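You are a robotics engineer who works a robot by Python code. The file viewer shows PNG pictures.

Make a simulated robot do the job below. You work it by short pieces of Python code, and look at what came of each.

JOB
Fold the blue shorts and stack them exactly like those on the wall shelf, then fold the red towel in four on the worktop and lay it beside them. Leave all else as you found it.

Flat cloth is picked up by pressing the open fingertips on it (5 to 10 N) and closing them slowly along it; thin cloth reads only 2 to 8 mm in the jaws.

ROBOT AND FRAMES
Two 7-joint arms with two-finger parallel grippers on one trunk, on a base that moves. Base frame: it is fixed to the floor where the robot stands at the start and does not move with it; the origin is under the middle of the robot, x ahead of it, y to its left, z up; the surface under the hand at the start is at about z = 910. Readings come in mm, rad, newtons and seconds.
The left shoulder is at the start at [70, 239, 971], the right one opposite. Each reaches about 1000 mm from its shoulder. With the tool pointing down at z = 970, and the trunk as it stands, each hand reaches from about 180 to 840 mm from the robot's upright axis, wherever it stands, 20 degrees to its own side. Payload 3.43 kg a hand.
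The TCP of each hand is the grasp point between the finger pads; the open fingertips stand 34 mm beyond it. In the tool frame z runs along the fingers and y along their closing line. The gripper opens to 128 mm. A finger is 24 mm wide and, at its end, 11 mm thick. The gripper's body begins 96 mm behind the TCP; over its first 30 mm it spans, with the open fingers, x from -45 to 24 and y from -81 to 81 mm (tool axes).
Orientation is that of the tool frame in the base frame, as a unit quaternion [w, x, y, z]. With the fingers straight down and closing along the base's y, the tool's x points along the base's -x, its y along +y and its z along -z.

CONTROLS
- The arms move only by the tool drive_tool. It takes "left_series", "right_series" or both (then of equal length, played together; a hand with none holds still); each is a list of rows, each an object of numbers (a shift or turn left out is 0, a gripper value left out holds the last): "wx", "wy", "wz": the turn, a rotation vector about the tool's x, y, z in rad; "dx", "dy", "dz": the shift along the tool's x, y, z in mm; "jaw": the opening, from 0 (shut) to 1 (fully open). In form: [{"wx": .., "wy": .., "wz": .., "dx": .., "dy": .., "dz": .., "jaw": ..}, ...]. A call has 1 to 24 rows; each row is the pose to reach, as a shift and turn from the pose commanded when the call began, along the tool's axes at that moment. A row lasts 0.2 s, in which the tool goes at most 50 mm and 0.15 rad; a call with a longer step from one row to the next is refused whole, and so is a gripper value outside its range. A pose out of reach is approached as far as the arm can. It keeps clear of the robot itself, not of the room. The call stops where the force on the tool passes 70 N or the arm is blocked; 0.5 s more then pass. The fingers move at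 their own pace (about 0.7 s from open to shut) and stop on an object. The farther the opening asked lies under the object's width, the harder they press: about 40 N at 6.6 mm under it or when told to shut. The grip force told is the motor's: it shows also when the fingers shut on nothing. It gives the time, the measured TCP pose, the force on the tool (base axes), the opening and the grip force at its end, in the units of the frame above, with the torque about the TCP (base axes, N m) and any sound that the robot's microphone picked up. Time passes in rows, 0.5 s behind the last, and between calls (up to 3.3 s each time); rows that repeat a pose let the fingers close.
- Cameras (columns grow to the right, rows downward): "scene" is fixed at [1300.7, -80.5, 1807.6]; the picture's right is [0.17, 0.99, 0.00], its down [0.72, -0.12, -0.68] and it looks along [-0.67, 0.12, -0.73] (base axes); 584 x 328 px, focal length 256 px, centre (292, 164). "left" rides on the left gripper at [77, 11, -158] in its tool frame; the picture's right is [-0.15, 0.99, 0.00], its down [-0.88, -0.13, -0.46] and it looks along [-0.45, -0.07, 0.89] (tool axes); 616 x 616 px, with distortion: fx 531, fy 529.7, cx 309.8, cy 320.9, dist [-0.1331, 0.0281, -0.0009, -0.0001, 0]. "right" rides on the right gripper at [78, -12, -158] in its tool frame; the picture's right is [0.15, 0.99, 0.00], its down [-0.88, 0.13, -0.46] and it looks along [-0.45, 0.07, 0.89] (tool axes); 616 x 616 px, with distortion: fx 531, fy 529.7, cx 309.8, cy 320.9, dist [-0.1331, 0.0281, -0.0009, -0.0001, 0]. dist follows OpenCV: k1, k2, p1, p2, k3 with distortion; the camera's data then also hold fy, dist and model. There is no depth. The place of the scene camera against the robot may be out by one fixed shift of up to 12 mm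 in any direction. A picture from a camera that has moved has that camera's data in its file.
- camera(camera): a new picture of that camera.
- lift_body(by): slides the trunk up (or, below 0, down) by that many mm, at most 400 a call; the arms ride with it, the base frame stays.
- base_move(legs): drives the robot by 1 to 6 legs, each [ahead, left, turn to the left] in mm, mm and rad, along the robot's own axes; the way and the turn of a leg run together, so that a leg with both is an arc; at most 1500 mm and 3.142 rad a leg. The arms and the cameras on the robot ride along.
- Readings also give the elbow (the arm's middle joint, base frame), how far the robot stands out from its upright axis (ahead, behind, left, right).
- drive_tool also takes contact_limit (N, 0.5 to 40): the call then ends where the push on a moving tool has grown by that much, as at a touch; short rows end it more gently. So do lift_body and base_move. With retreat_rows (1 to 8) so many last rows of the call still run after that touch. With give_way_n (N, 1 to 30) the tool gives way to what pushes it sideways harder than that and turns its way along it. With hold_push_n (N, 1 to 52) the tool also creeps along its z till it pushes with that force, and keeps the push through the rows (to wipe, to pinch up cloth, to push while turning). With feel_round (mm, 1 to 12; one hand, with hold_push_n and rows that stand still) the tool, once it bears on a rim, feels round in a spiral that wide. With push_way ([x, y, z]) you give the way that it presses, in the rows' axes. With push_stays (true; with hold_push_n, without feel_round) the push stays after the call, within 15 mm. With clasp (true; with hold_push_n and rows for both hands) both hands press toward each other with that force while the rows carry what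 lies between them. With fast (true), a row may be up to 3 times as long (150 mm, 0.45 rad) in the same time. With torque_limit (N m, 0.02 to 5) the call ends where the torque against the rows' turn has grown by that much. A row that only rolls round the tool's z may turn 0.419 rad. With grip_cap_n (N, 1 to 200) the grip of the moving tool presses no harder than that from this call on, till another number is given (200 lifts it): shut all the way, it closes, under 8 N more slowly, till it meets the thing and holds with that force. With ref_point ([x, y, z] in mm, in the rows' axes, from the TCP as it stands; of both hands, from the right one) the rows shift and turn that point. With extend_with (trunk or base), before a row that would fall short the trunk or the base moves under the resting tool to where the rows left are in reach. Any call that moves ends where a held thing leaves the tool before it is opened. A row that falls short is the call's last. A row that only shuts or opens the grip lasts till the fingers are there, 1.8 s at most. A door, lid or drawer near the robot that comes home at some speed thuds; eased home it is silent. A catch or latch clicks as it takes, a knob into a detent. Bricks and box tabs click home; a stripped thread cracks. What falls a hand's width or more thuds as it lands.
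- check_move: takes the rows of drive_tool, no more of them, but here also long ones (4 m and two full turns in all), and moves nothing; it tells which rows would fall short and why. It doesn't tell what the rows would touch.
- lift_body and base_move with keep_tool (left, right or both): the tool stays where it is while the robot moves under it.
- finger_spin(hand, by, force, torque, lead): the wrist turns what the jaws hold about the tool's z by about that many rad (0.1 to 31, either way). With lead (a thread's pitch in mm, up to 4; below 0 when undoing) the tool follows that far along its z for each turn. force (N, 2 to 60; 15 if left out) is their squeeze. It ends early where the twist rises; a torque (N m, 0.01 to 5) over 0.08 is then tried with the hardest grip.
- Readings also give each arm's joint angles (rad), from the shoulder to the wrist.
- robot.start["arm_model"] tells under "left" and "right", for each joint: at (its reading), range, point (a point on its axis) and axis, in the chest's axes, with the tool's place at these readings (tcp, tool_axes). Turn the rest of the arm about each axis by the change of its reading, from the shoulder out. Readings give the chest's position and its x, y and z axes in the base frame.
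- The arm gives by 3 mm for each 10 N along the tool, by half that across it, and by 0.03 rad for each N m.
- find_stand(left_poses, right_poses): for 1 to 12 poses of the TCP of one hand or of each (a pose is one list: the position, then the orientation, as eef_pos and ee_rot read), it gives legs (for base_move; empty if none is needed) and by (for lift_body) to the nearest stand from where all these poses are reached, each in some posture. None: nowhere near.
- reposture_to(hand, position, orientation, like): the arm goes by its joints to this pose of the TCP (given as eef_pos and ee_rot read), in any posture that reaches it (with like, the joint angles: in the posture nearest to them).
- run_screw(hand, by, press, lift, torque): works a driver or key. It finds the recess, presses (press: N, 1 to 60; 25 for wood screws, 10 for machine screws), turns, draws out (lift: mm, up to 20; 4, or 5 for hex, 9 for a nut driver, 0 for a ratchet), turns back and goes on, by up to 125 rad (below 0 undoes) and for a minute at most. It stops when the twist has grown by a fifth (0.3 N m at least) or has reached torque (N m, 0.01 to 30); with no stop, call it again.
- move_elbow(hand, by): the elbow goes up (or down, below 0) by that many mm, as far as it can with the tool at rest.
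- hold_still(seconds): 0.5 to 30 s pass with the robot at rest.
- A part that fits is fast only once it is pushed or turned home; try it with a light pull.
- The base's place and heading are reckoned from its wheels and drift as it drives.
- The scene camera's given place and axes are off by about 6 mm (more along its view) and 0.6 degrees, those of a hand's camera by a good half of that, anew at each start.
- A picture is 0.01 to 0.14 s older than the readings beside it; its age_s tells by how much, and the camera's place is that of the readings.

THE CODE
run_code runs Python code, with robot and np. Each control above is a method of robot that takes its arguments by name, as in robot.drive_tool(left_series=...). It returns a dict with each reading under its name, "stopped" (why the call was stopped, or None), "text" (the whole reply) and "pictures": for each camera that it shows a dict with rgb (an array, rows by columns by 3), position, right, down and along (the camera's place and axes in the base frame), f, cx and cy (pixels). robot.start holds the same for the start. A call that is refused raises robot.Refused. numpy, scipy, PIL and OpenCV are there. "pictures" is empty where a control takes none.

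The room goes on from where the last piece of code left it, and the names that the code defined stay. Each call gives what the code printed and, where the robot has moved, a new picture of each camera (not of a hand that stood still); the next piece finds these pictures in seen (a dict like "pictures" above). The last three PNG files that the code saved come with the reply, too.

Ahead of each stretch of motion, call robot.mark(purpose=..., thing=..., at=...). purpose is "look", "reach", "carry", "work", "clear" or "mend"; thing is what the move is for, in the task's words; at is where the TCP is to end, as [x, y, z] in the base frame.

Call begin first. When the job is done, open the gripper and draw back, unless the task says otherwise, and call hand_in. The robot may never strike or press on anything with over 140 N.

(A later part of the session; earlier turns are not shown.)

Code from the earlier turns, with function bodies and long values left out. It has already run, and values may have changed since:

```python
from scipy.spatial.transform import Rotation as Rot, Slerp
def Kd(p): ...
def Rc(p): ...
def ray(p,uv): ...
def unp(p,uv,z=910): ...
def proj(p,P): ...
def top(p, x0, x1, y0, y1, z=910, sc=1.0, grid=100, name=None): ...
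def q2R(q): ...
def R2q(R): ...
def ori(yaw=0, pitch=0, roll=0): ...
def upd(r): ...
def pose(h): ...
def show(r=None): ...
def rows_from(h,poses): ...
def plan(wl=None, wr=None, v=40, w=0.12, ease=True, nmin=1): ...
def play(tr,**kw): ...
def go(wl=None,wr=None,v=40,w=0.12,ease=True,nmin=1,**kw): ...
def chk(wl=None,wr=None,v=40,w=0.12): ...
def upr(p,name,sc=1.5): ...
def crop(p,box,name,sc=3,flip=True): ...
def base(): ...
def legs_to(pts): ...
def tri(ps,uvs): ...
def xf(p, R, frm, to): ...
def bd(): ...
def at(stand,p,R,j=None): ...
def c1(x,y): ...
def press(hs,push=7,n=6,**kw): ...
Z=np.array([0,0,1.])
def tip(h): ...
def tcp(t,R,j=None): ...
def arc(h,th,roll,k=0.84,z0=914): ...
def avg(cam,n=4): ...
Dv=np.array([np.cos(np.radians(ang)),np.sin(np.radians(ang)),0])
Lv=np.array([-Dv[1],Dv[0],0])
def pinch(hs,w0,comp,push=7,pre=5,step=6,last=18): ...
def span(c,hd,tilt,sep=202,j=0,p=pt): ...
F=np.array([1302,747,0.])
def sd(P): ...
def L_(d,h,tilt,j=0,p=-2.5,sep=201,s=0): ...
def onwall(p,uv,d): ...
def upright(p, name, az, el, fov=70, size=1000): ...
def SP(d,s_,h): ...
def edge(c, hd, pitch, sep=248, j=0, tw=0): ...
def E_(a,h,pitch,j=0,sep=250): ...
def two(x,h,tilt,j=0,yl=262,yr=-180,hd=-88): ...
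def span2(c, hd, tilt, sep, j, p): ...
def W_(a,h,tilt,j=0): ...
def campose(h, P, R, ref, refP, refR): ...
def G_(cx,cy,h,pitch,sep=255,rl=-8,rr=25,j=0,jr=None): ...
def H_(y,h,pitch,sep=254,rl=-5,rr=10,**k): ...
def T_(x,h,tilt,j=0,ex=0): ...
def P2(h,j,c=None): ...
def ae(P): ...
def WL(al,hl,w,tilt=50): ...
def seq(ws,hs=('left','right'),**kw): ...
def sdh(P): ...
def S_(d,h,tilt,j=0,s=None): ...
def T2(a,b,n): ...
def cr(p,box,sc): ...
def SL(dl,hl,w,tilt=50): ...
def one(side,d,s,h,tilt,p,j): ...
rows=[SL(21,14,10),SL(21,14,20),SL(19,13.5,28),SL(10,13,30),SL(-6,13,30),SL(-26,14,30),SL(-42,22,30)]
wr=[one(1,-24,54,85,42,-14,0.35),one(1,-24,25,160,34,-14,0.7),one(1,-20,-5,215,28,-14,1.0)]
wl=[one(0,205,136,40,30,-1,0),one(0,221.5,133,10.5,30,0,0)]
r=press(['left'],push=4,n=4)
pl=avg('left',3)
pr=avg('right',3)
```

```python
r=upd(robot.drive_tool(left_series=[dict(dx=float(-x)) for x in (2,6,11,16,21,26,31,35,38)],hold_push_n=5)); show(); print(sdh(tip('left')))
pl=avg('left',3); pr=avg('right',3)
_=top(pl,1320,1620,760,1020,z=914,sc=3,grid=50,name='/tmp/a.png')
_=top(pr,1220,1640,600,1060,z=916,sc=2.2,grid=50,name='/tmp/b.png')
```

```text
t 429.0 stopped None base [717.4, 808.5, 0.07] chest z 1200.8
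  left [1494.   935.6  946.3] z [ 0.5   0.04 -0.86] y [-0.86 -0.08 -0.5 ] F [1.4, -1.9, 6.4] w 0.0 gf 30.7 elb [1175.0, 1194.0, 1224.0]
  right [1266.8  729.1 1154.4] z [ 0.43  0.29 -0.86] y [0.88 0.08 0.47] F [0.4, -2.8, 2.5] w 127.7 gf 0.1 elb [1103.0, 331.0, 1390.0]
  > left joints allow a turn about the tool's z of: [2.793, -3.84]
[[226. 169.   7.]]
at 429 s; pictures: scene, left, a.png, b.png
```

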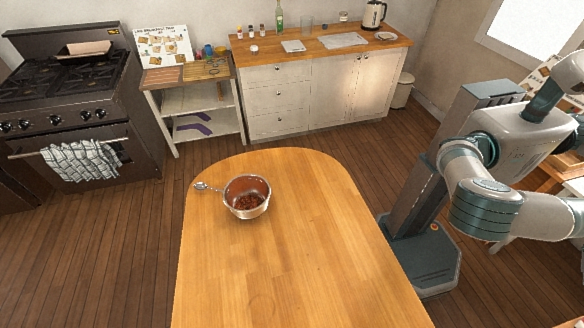

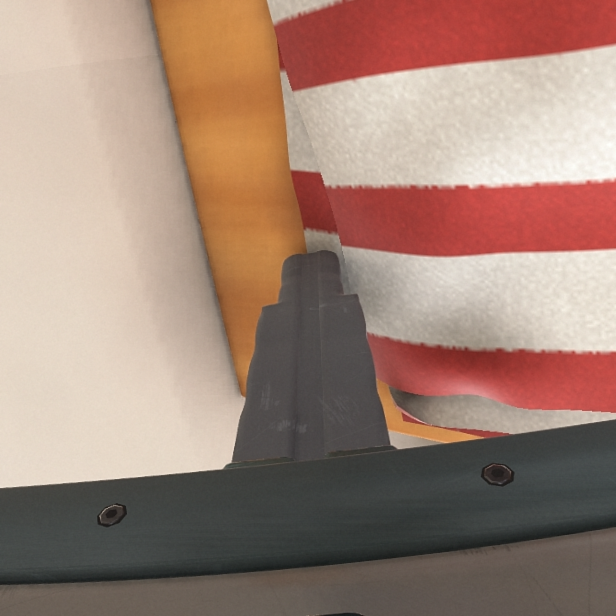

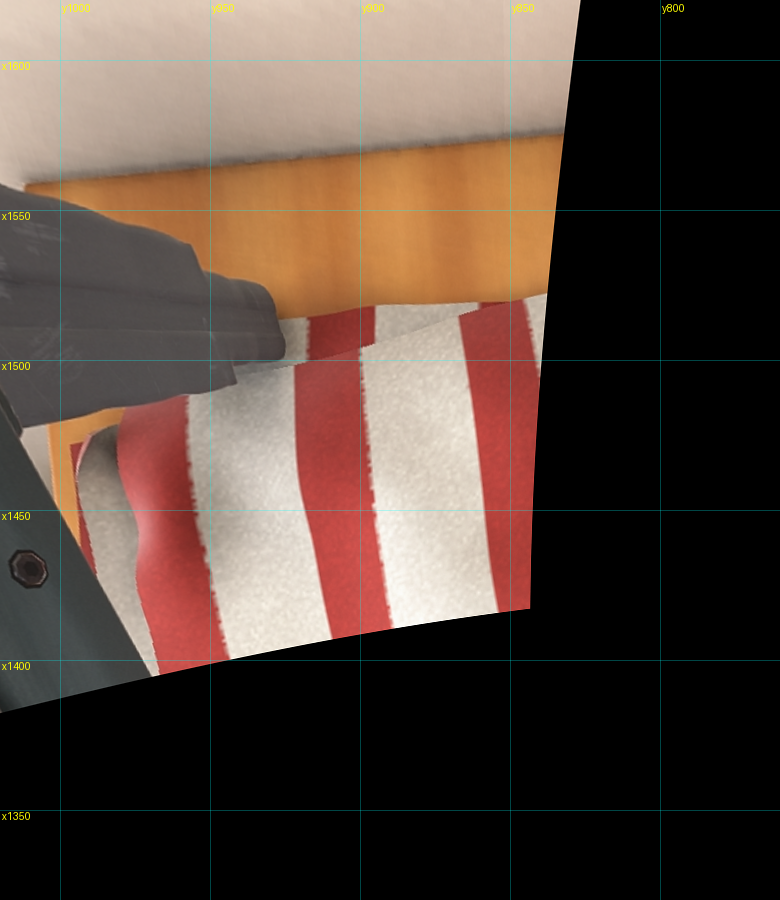

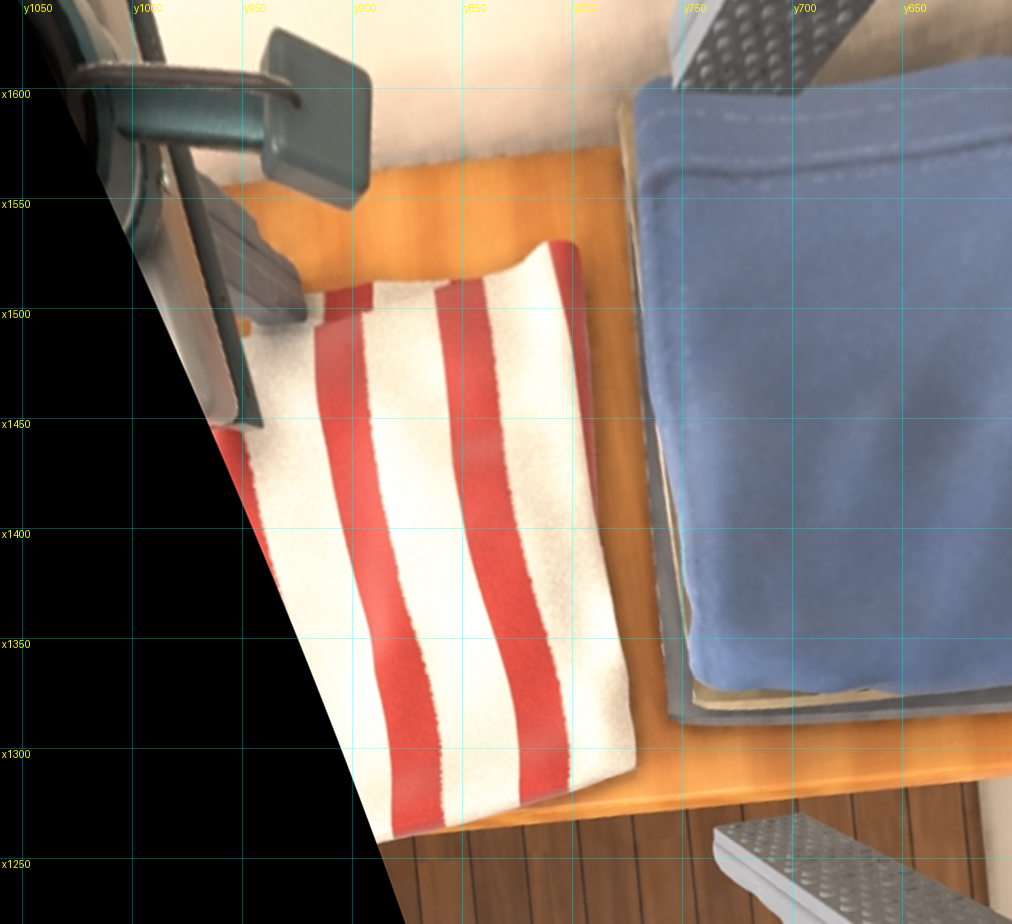

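```python
def PP(d,s,h): return F+Lv*s+Dv*d+Z*(910+h)
Rn=ori(5.2+28,20)
wl=[one(0,220,170,24,30,0,0),tcp(PP(203,192,62),Rn,62/128)]
r=chk(wl+[tcp(PP(210,200,6),Rn,62/128)],None)
if 'short' not in r['text']:
    robot.mark(purpose='mend',thing='red towel',at=[float(v) for v in tcp(PP(210,200,6),Rn)[0]])
    r=go(wl,None,v=20); show()
    pl=avg('left',5); pr=avg('right',5)
    _=top(pl,1320,1620,740,1040,z=916,sc=3.2,grid=50,name='/tmp/a.png')
    _=top(pr,1220,1640,600,1060,z=916,sc=2.2,grid=50,name='/tmp/b.png')
```

```text
13 rows: every row is in reach
t 431.8 stopped None base [717.4, 808.5, 0.072] chest z 1200.7
  left [1476.9  952.7  999.9] z [ 0.28  0.19 -0.94] y [-0.54  0.84  0.01] F [1.0, 0.4, -1.1] w 61.7 gf 0.2 elb [1180.0, 1155.0, 1278.0]
  right [1267.3  729.3 1154.2] z [ 0.43  0.29 -0.86] y [0.88 0.08 0.47] F [0.2, -2.3, 2.7] w 127.7 gf 0.0 elb [1103.0, 331.0, 1390.0]
  > left joints allow a turn about the tool's z of: [1.396, -4.538]
at 432 s; pictures: scene, left, a.png, b.png
```

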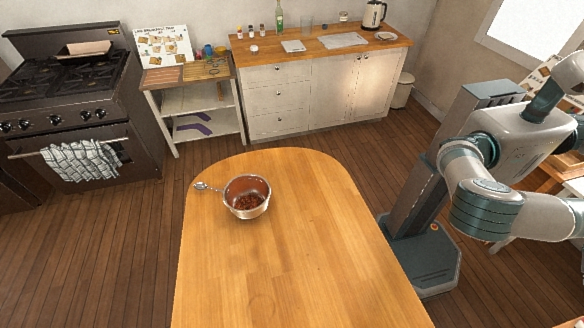

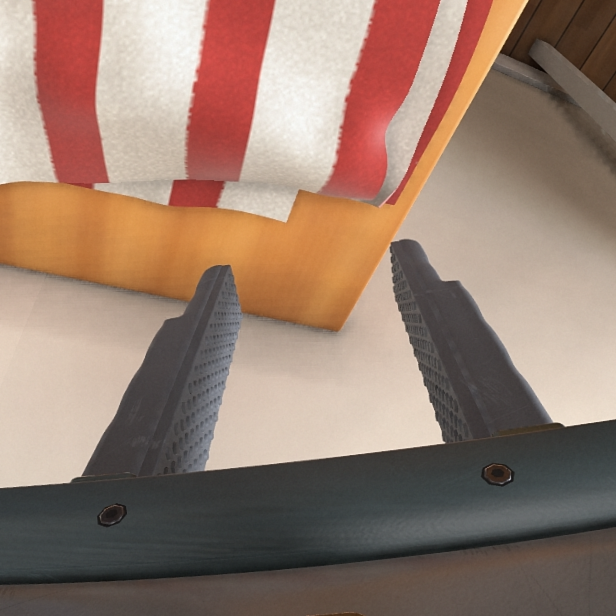

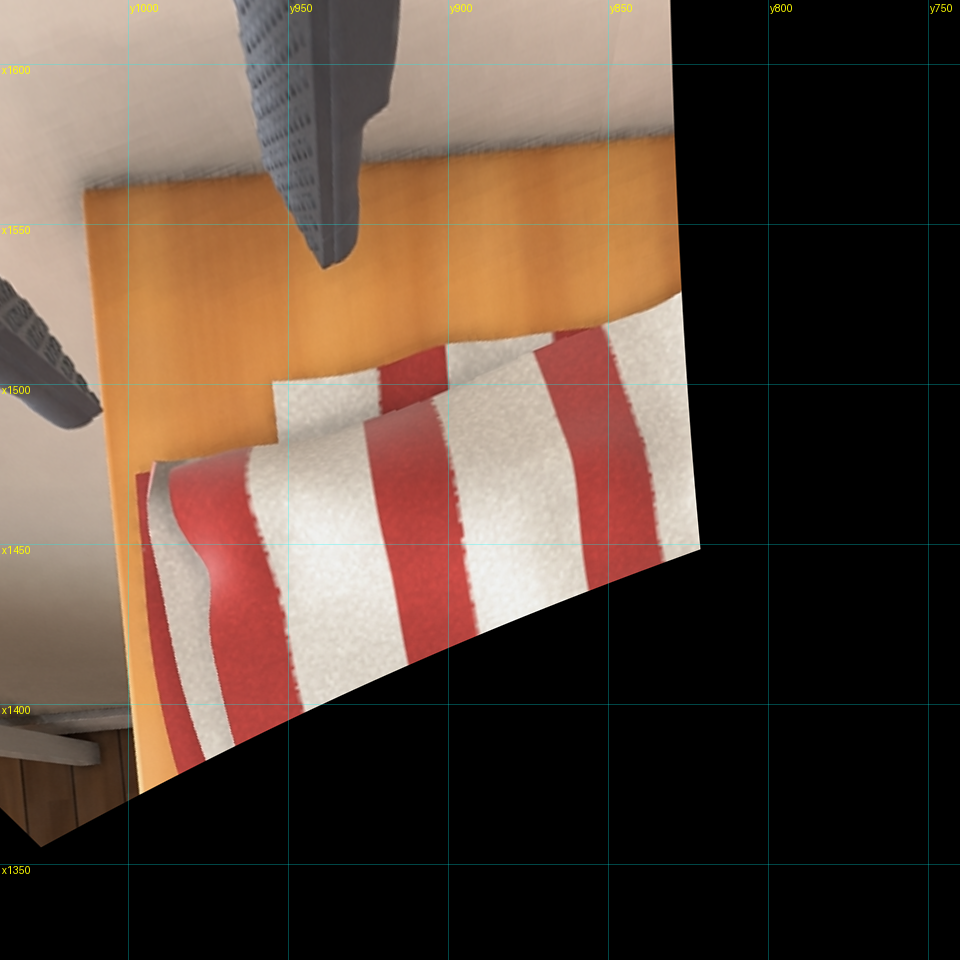

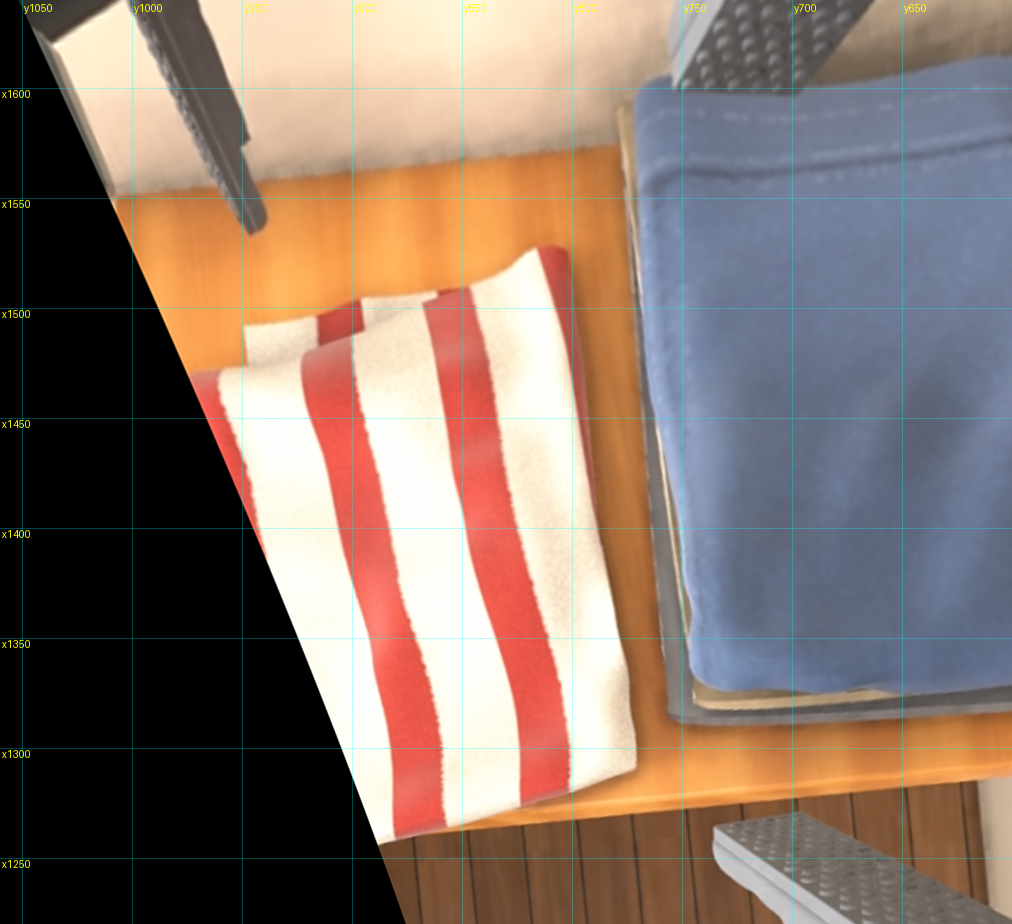

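```python
Rn2=Rn*Rot.from_rotvec([np.radians(3),0,0])
print(Rn2.apply([0,1,0]))
if Rn2.apply([0,1,0])[2]<0: Rn2=Rn*Rot.from_rotvec([-np.radians(3),0,0])
print(Rn2.apply([0,1,0]),Rn2.apply([0,0,1]))
c=np.array([1487.5,969,916.5]); zt=Rn2.apply([0,0,1])
wl=[tcp(c+[0,0,24],Rn2,48/128),tcp(c-zt*4,Rn2,48/128)]
r=go(wl,None,v=14); r=press(['left'],push=7,n=4); show(); print(tip('left'))
pl=avg('left',3); pr=avg('right',3)
cr(pl,(130,100,480,400),3).rotate(180).save('/tmp/a.png')
```

```text
[-0.53183477  0.84541891 -0.04917971]
[-0.56179085  0.8258162   0.04917971] [ 0.25714079  0.23081386 -0.9384048 ]
t 434.5 stopped None base [717.4, 808.4, 0.072] chest z 1200.9
  left [1479.2  961.3  948.8] z [ 0.26  0.23 -0.94] y [-0.56  0.83  0.04] F [-1.7, -0.4, 7.3] w 47.4 gf 0.0 elb [1186.0, 1148.0, 1248.0]
  right [1266.3  729.1 1154.6] z [ 0.43  0.29 -0.86] y [0.88 0.08 0.47] F [0.3, -2.3, 2.8] w 127.7 gf 0.0 elb [1103.0, 331.0, 1390.0]
  > left joints allow a turn about the tool's z of: [1.396, -5.061]
[1488.12117978  968.98471113  916.90395375]
at 435 s; pictures: scene, left, a.png
```

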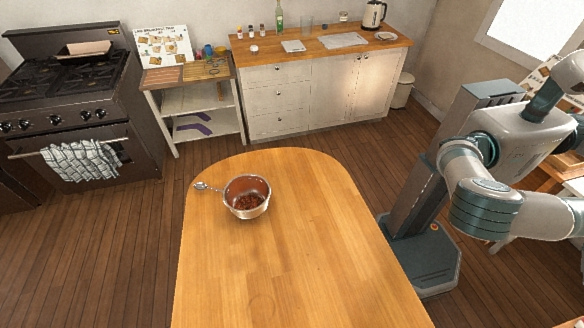

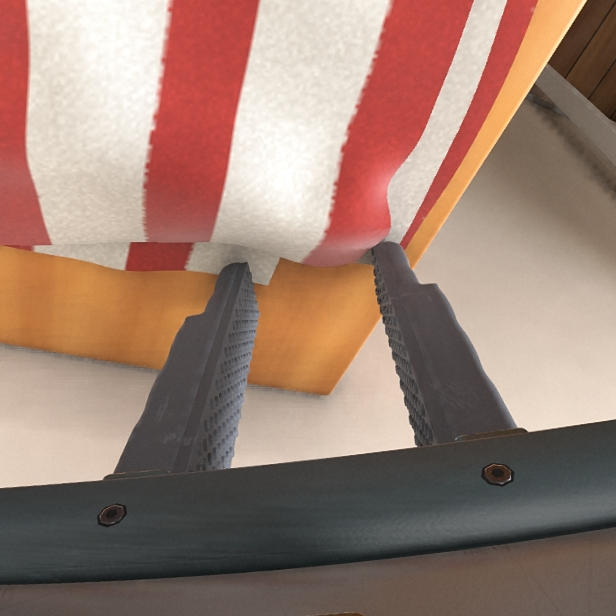

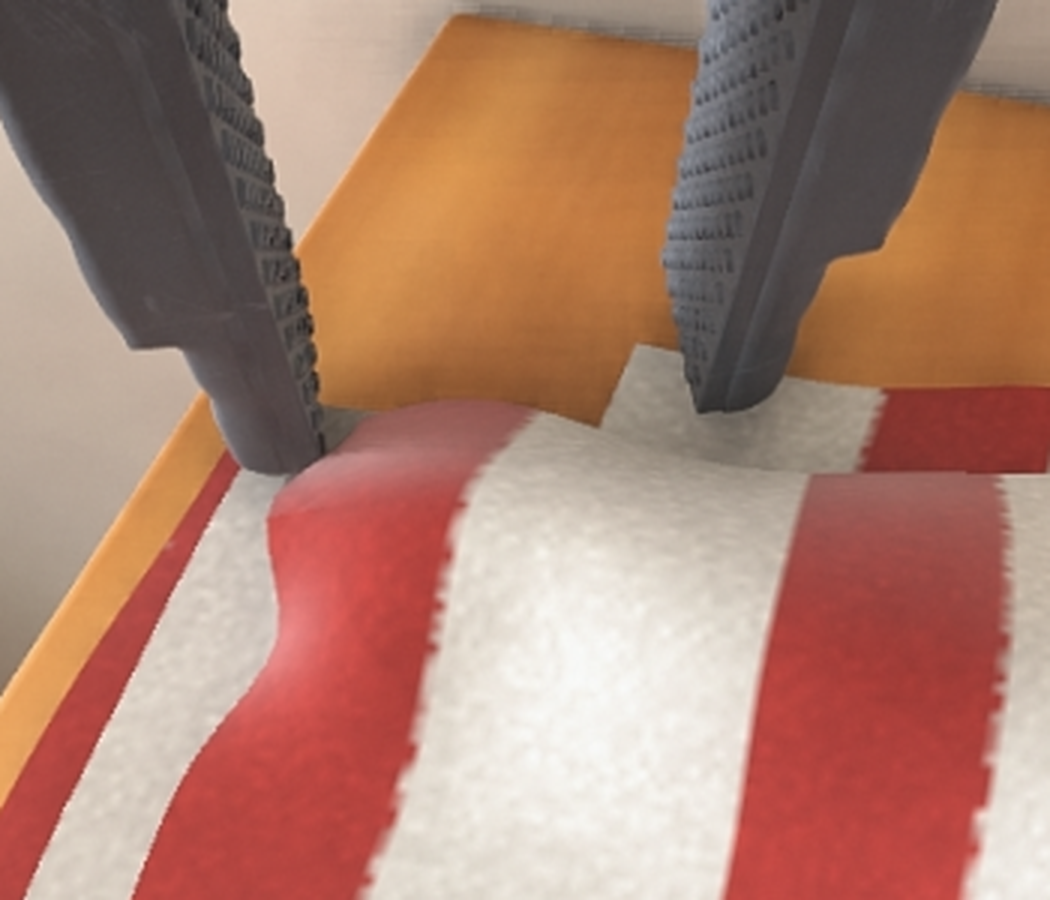

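```python
rows=[dict(dy=float((47.4-w)/2),jaw=float(w/128)) for w in (43,39,35,31,26.5,26.5)]
r=upd(robot.drive_tool(left_series=rows,hold_push_n=7)); show(); print(tip('left'))
pl=avg('left',3); pr=avg('right',3)
cr(pl,(130,100,480,400),3).rotate(180).save('/tmp/a.png')
_=top(pr,1220,1640,600,1060,z=916,sc=2.2,grid=50,name='/tmp/b.png')
```

```text
t 436.0 stopped None base [717.5, 808.4, 0.07] chest z 1200.8
  left [1474.6  968.9  948.3] z [ 0.27  0.23 -0.94] y [-0.57  0.82  0.04] F [2.0, -2.0, 6.8] w 25.1 gf 0.6 elb [1184.0, 1157.0, 1250.0]
  right [1266.7  728.9 1154.5] z [ 0.43  0.29 -0.86] y [0.88 0.08 0.47] F [0.1, -2.7, 2.9] w 127.7 gf 0.1 elb [1103.0, 331.0, 1390.0]
  > left joints allow a turn about the tool's z of: [1.396, -5.061]
[1483.6250673   976.65803304  916.45096417]
at 436 s; pictures: scene, left, a.png, b.png
```

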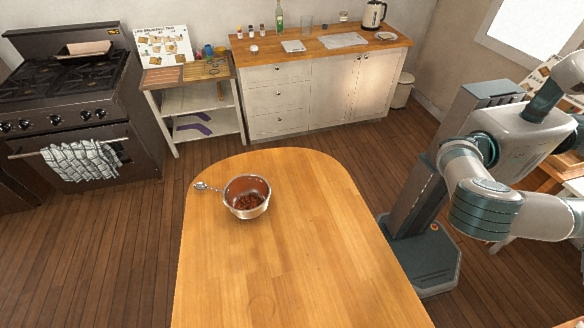

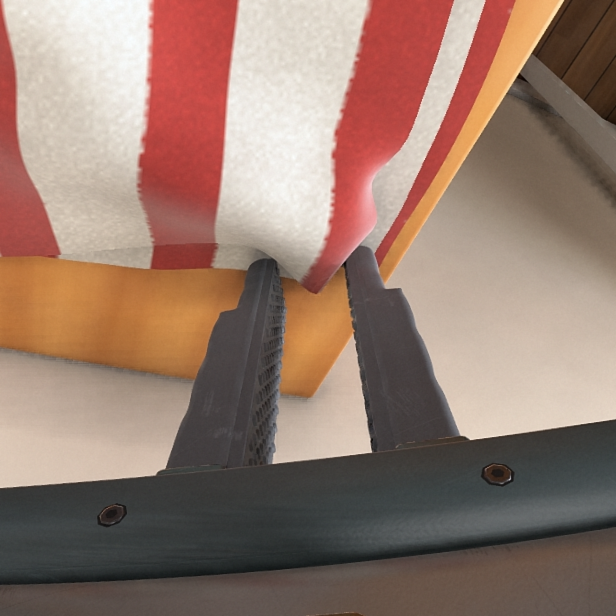

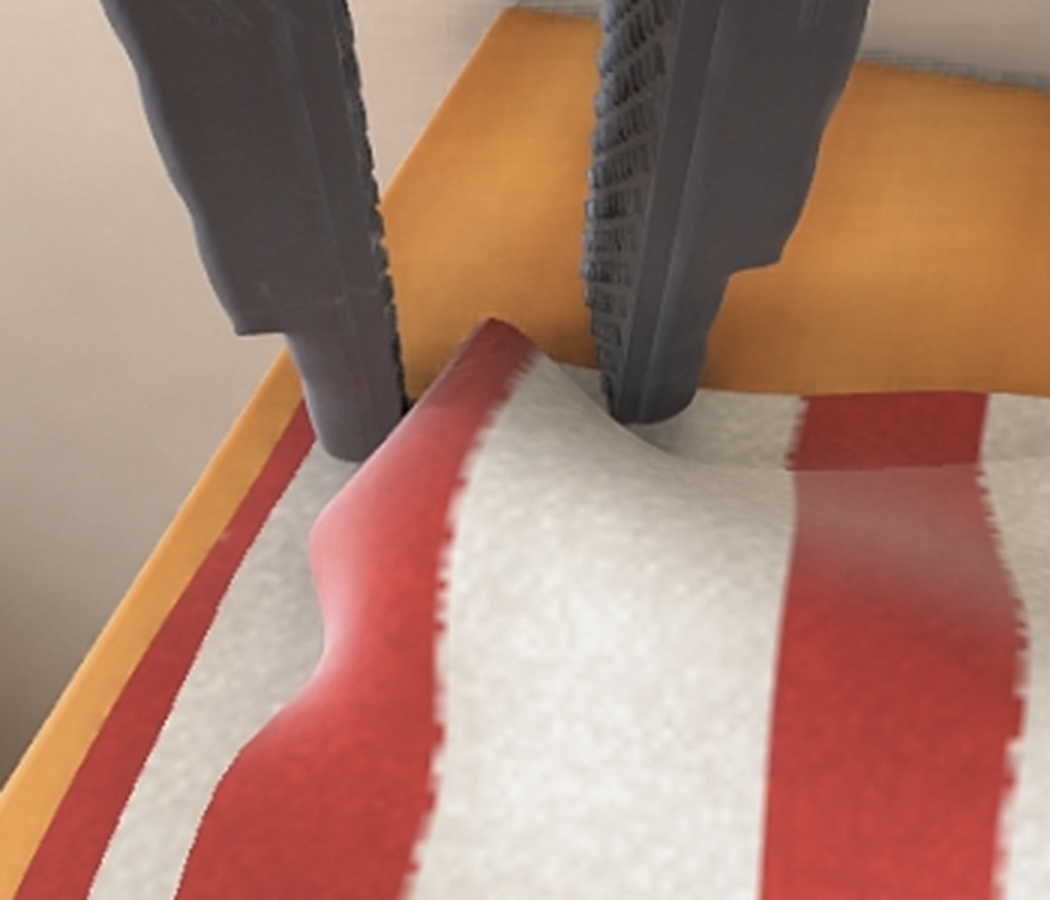

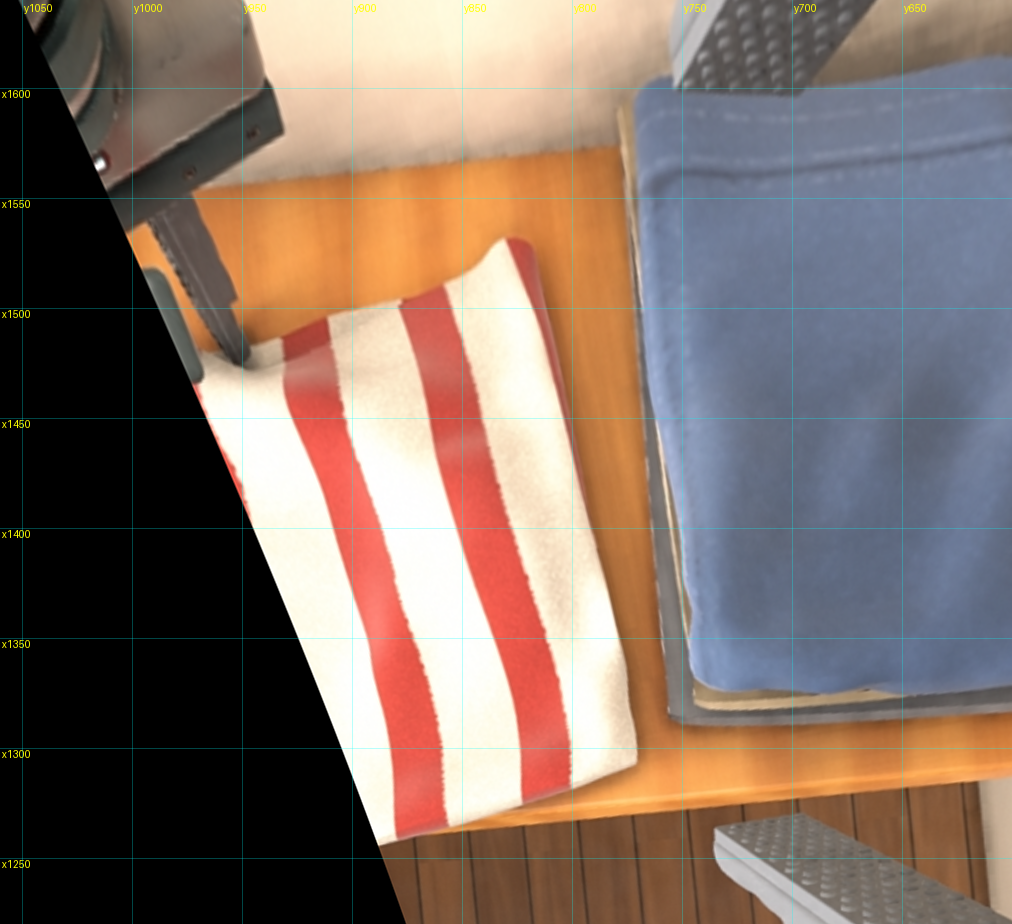

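```python
t0=tip('left'); R0=pose('left')[1]
wl=[tcp(t0+[2,0,10],R0,27/128),tcp(t0+[3,0,35],R0,32/128),tcp(PP(140,170,120),ori(5.2+12,12),0.7)]
r=chk(wl,None)
robot.mark(purpose='clear',thing='red towel',at=[float(v) for v in wl[-1][0]])
r=go(wl,None,v=20); show()
pl=avg('left',5); pr=avg('right',5)
_=top(pl,1220,1620,720,1060,z=916,sc=2.6,grid=50,name='/tmp/a.png')
_=top(pr,1220,1640,600,1060,z=916,sc=2.2,grid=50,name='/tmp/b.png')
```

```text
5 rows: every row is in reach
t 438.3 stopped None base [717.4, 808.4, 0.072] chest z 1200.7
  left [1419.   929.  1059.4] z [ 0.19  0.07 -0.98] y [-0.3   0.95  0.01] F [1.2, -0.1, -0.6] w 89.6 gf 0.1 elb [1165.0, 1184.0, 1307.0]
  right [1267.6  729.3 1154.3] z [ 0.43  0.28 -0.86] y [0.88 0.08 0.47] F [0.4, -2.6, 2.5] w 127.7 gf 0.0 elb [1103.0, 331.0, 1390.0]
  > left joints allow a turn about the tool's z of: [1.047, -4.887]
at 438 s; pictures: scene, left, a.png, b.png
```

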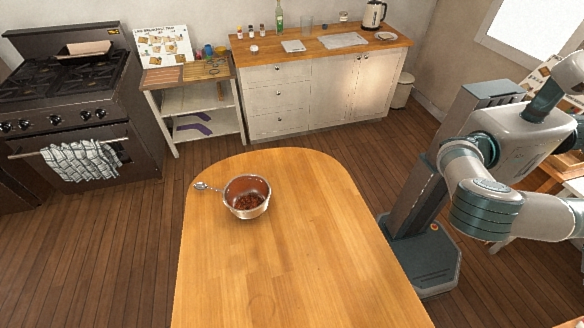

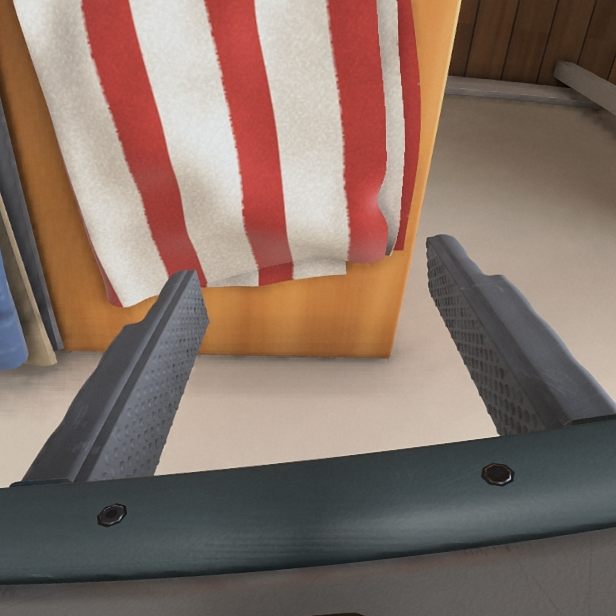

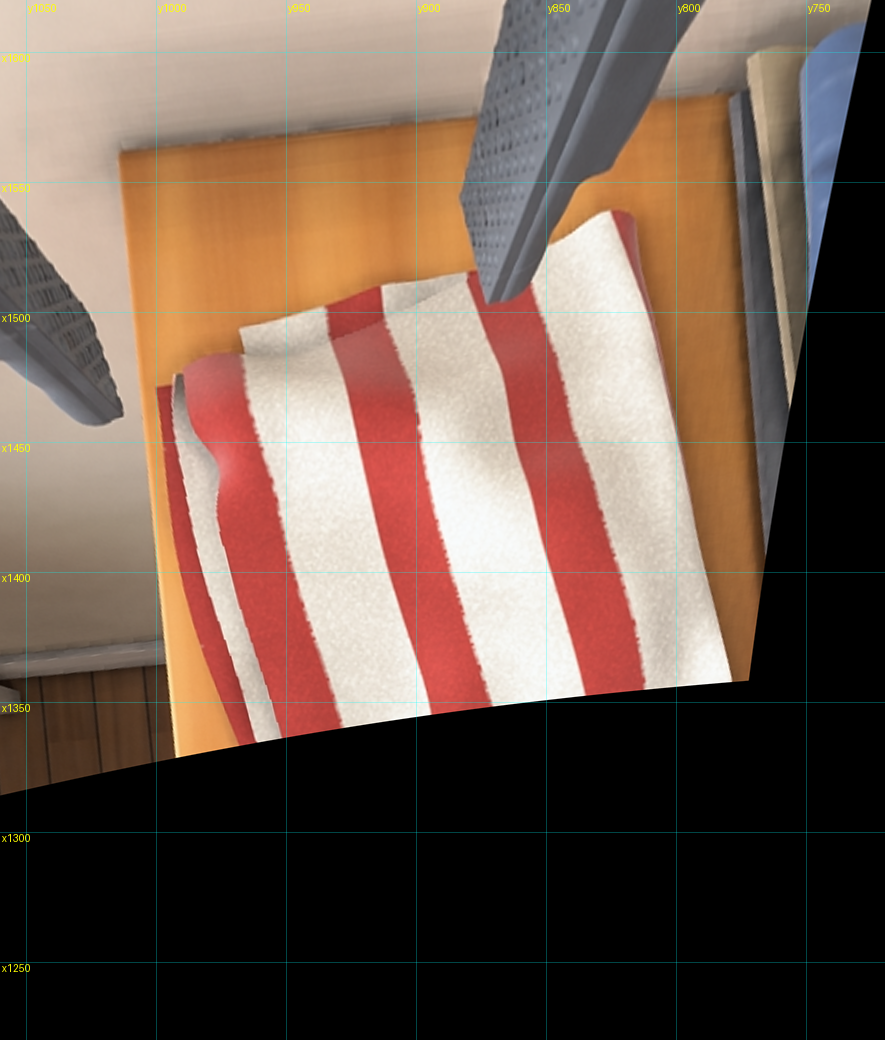

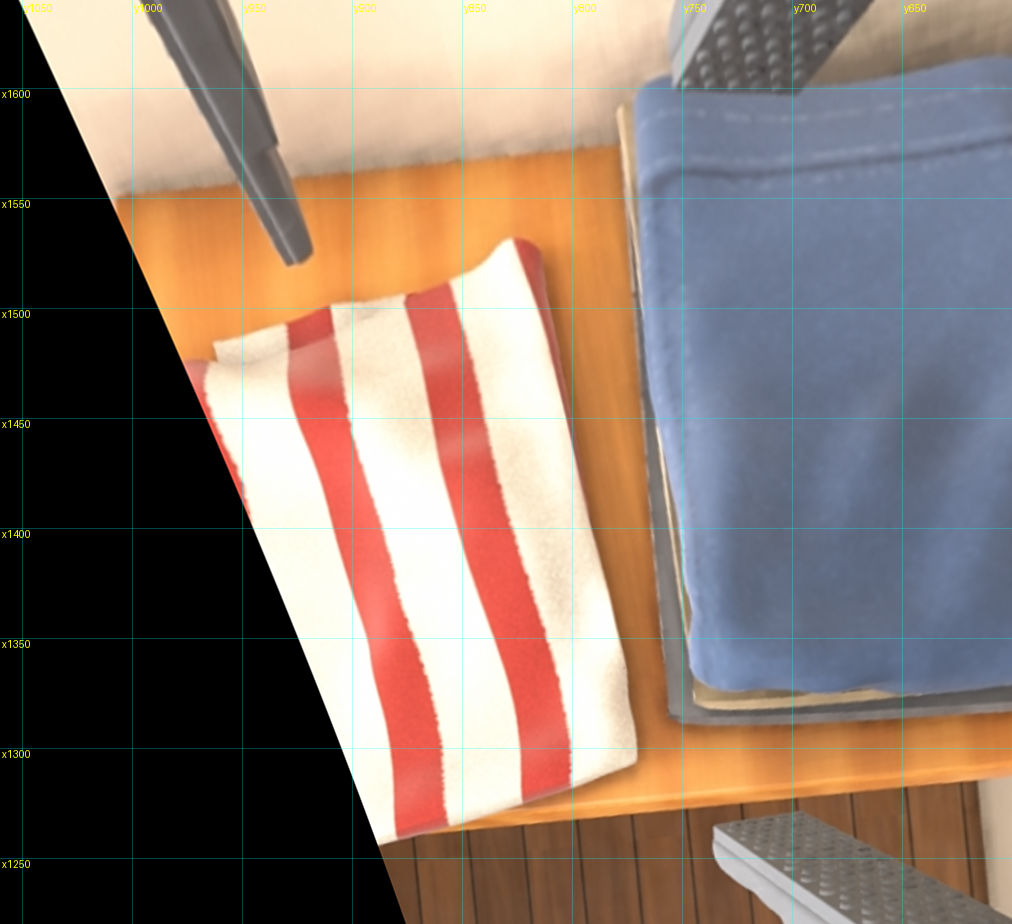

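```python
def T3(a,b,z=916):
    X,e=tri([pl,pr],[proj(pl,[a[0],a[1],z])[0],proj(pr,[b[0],b[1],z])[0]]); return sdh(X),e
print('bulge',T3((1539,825),(1533,826)),'second corner',T3((1494,968),(1485,963)))
wl=[tcp(PP(-25,165,135),ori(5.2+4,6),1.0)]
r=chk(wl,None)
if 'short' not in r['text']:
    robot.mark(purpose='clear',thing='red towel',at=[float(v) for v in wl[-1][0]])
    r=go(wl,None,v=35); show()
    pl=avg('left',5)
    _=top(pl,1190,1620,700,1060,z=916,sc=2.4,grid=50,name='/tmp/a.png')
    upright(pl,'/tmp/b.png',5,-55,fov=65)
```

```text
bulge (array([[241.,  57.,   6.]]), array([2.3, 2.3])) second corner (array([[223., 206., -14.]]), array([2.6, 2.6]))
6 rows: every row is in reach
t 440.0 stopped None base [717.4, 808.4, 0.072] chest z 1199.5
  left [1257.8  909.9 1079.1] z [ 0.11  0.01 -0.99] y [-0.16  0.99 -0.  ] F [1.0, -0.8, -0.2] w 127.7 gf 0.0 elb [1137.0, 1232.0, 1334.0]
  right [1267.6  729.7 1154.4] z [ 0.43  0.29 -0.86] y [0.88 0.08 0.47] F [0.2, -2.5, 2.8] w 127.7 gf 0.0 elb [1103.0, 331.0, 1389.0]
  > left joints allow a turn about the tool's z of: [1.396, -5.061]
at 440 s; pictures: scene, left, a.png, b.png
```

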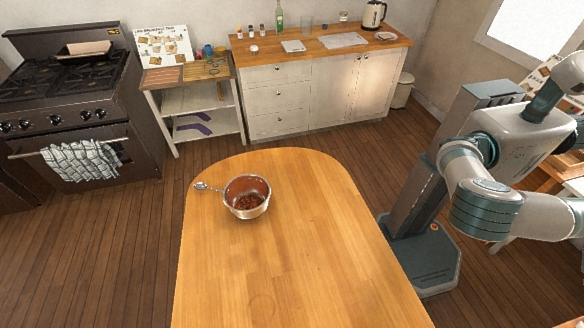

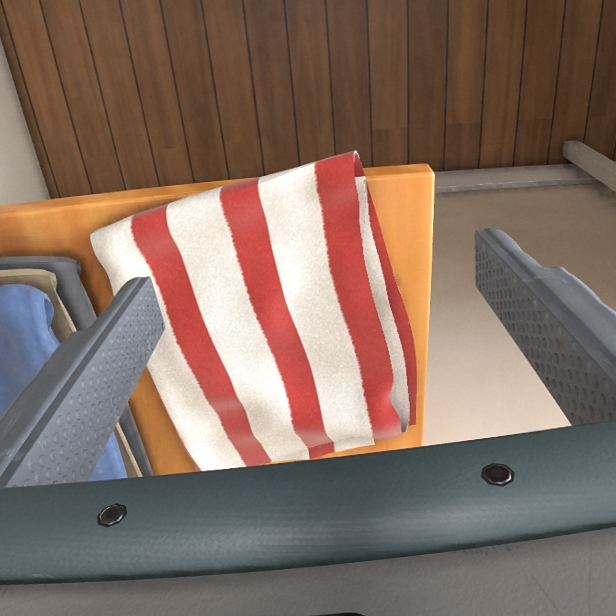

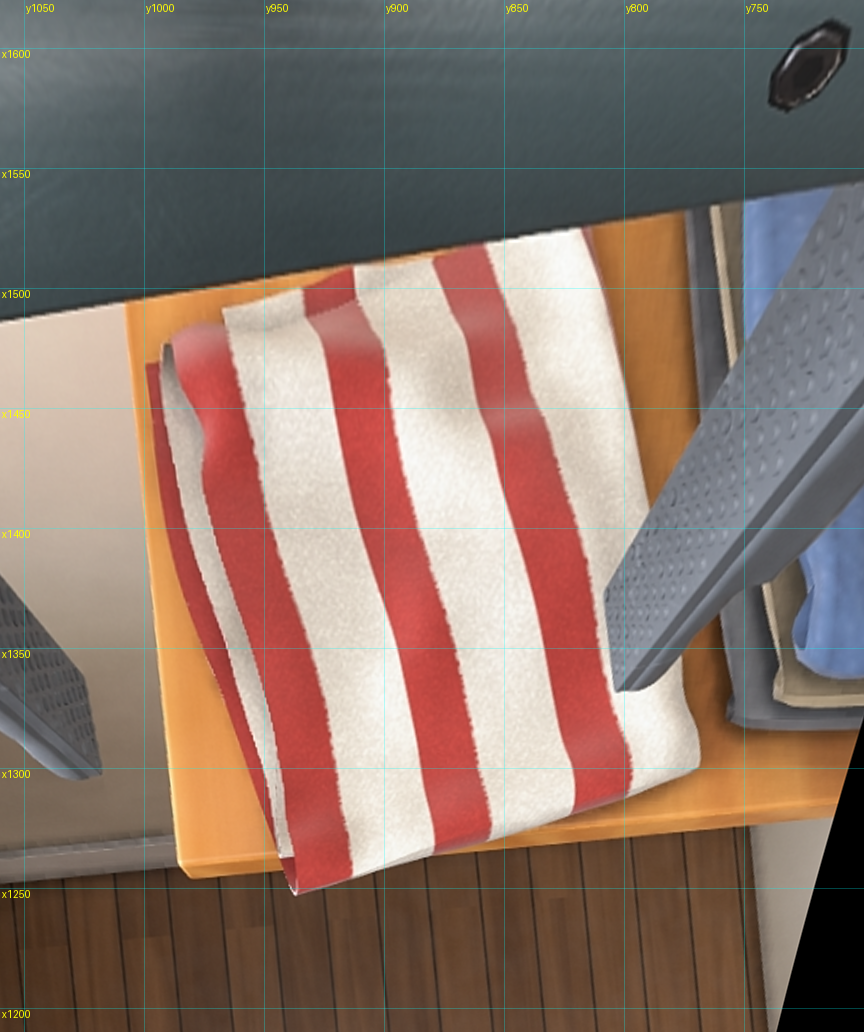

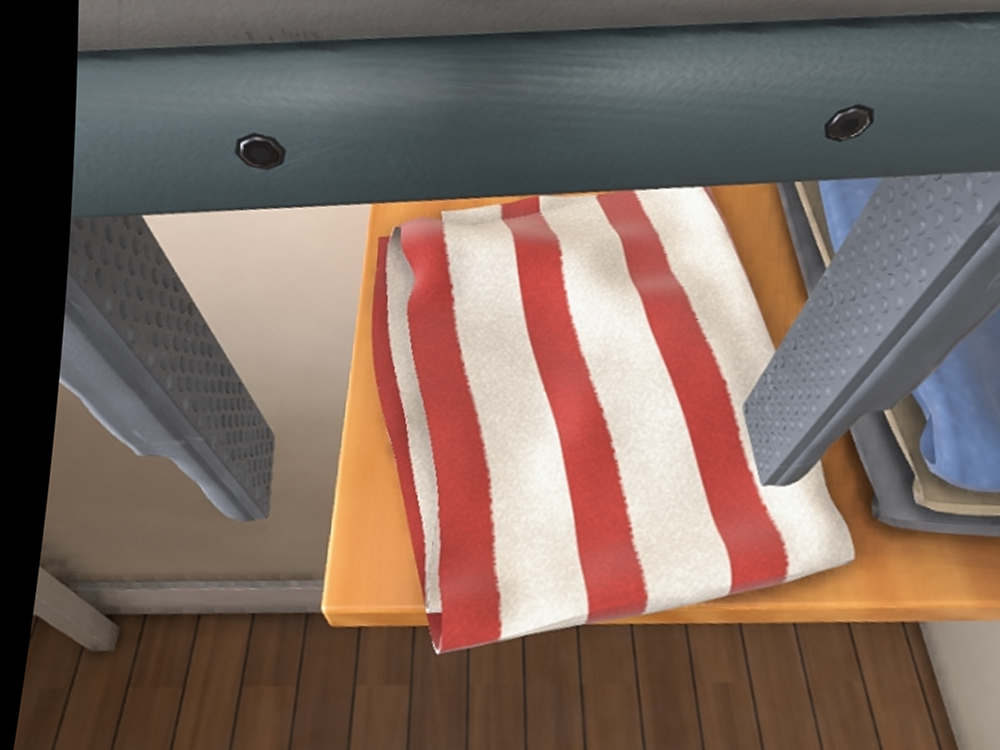

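```python
print(sdh(unp(pl,[(357,151),(258,178),(166,206),(91,234)],918)),sdh(unp(pl,[(431,170),(10,213)],910)))
Rq_=ori(5.2,0); jw=108/128
wl=[tcp(PP(-58,135,60),Rq_,jw),tcp(PP(-60,127,10),Rq_,jw),tcp(PP(-52,126,3.5),Rq_,jw)]
wp=[tcp(PP(-23,126,3.5),Rq_,jw)]
r=chk(wl+wp+[tcp(PP(-45,126,12),Rq_,jw),tcp(PP(-55,150,150),ori(5.2,10),1)],None,v=25)
if 'short' not in r['text']:
    robot.mark(purpose='mend',thing='red towel',at=[float(v) for v in wp[-1][0]])
    r=go(wl,None,v=25); r=go(wp,None,v=6,contact_limit=6); show(); print(sdh(tip('left')))
    pl=avg('left',3); pr=avg('right',3)
    upright(pl,'/tmp/a.png',5,-45,fov=70)
    _=top(pr,1220,1640,600,1060,z=916,sc=2.2,grid=50,name='/tmp/b.png')
```

```text
[[-37. 195.   8.]
 [-25. 136.   8.]
 [-13.  77.   8.]
 [  0.  24.   8.]] [[-19. 241.   0.]
 [-17. -31.   0.]]
15 rows: every row is in reach
t 443.8 stopped None base [717.4, 808.5, 0.072] chest z 1199.5
  left [1267.2  870.   947.6] z [ 0.  0. -1.] y [-0.09  1.   -0.  ] F [-0.3, 0.3, 0.0] w 107.6 gf 0.1 elb [1174.0, 1190.0, 1251.9]
  right [1267.5  729.4 1154.3] z [ 0.43  0.28 -0.86] y [0.88 0.08 0.47] F [0.5, -2.7, 2.3] w 127.7 gf 0.1 elb [1103.0, 331.0, 1390.0]
  > left joints allow a turn about the tool's z of: [1.222, -4.712]
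[[-23. 126.   4.]]
at 444 s; pictures: scene, left, a.png, b.png
```

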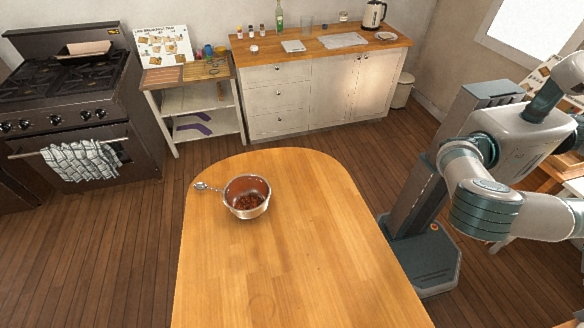

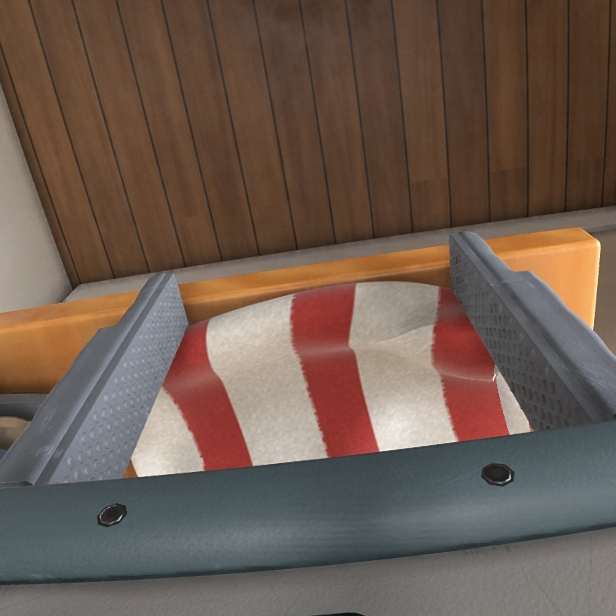

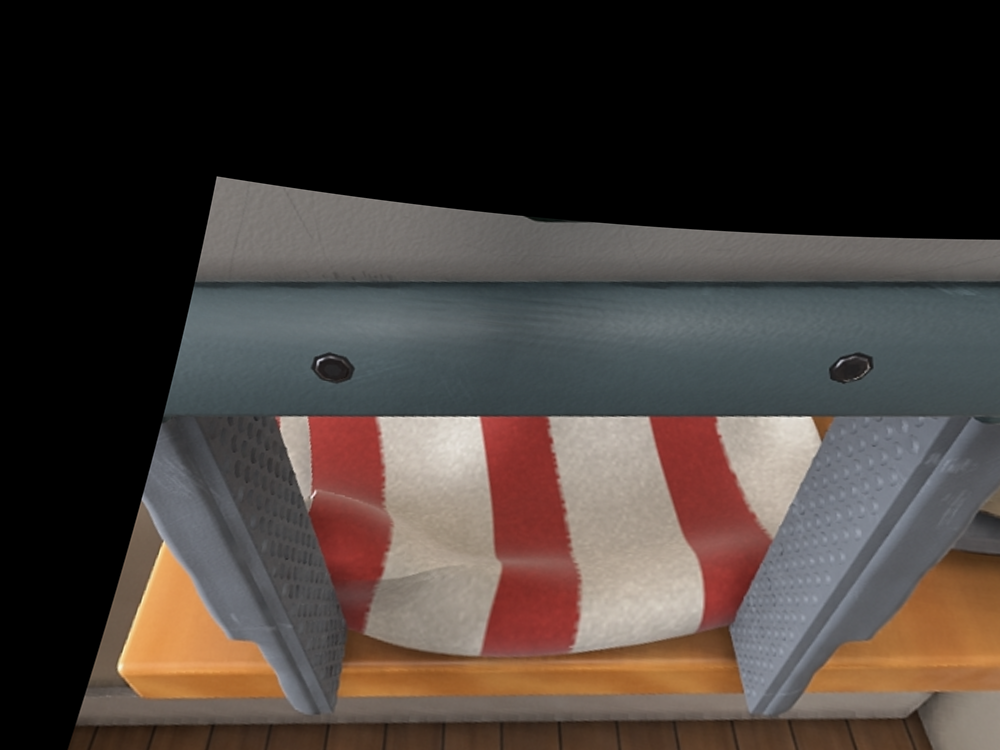

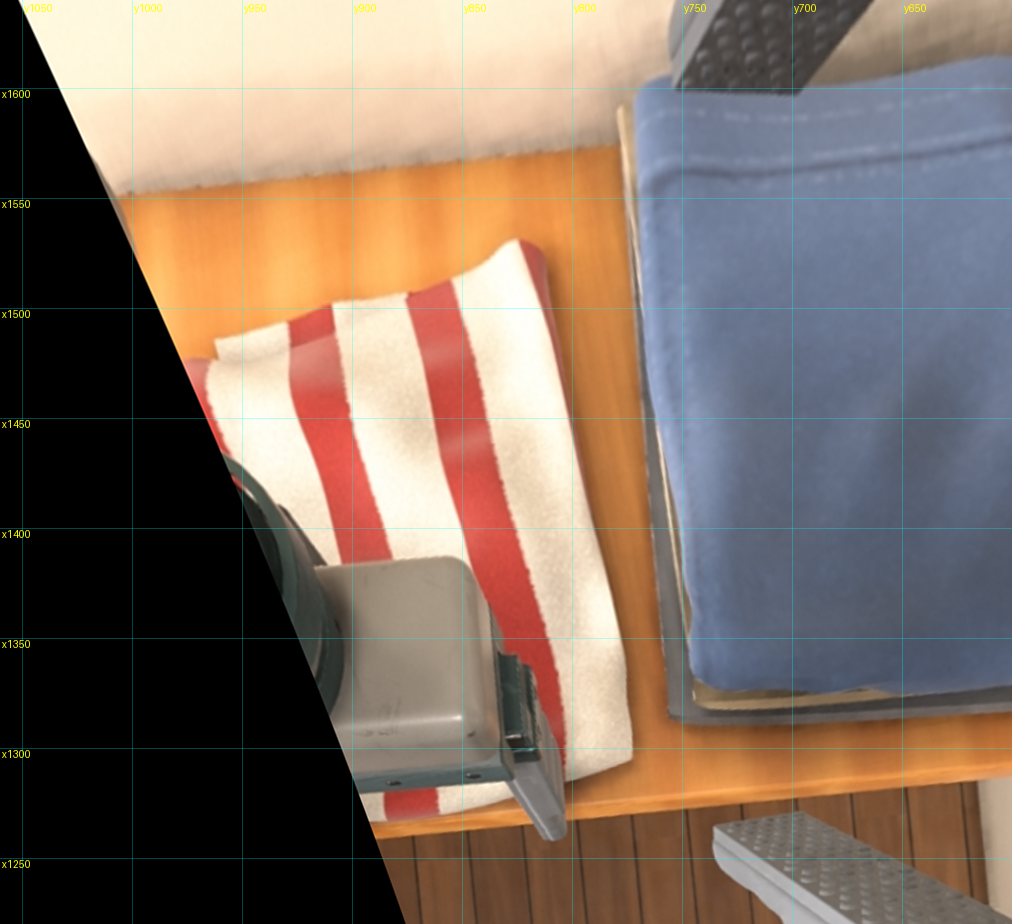

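```python
wl=[tcp(PP(-40,126,4),Rq_,jw),tcp(PP(-58,128,18),Rq_,jw),tcp(PP(-55,150,135),ori(5.2,14),1)]
r=chk(wl,None,v=22)
robot.mark(purpose='clear',thing='red towel',at=[float(v) for v in wl[-1][0]])
r=go(wl,None,v=22); show()
pl=avg('left',5); pr=avg('right',5)
_=top(pl,1190,1620,700,1060,z=916,sc=2.4,grid=50,name='/tmp/a.png')
upright(pl,'/tmp/b.png',5,-50,fov=65)
```

```text
9 rows: every row is in reach
t 446.0 stopped None base [717.4, 808.5, 0.072] chest z 1200.2
  left [1225.2  890.9 1078.4] z [ 0.24  0.02 -0.97] y [-0.09  1.   -0.  ] F [-0.3, 0.3, -1.2] w 127.7 gf 0.0 elb [1136.0, 1221.0, 1349.0]
  right [1267.4  729.6 1154.4] z [ 0.43  0.28 -0.86] y [0.88 0.08 0.47] F [0.3, -2.8, 2.6] w 127.7 gf 0.0 elb [1103.0, 331.0, 1390.0]
  > left joints allow a turn about the tool's z of: [1.571, -4.887]
at 446 s; pictures: scene, left, a.png, b.png
```

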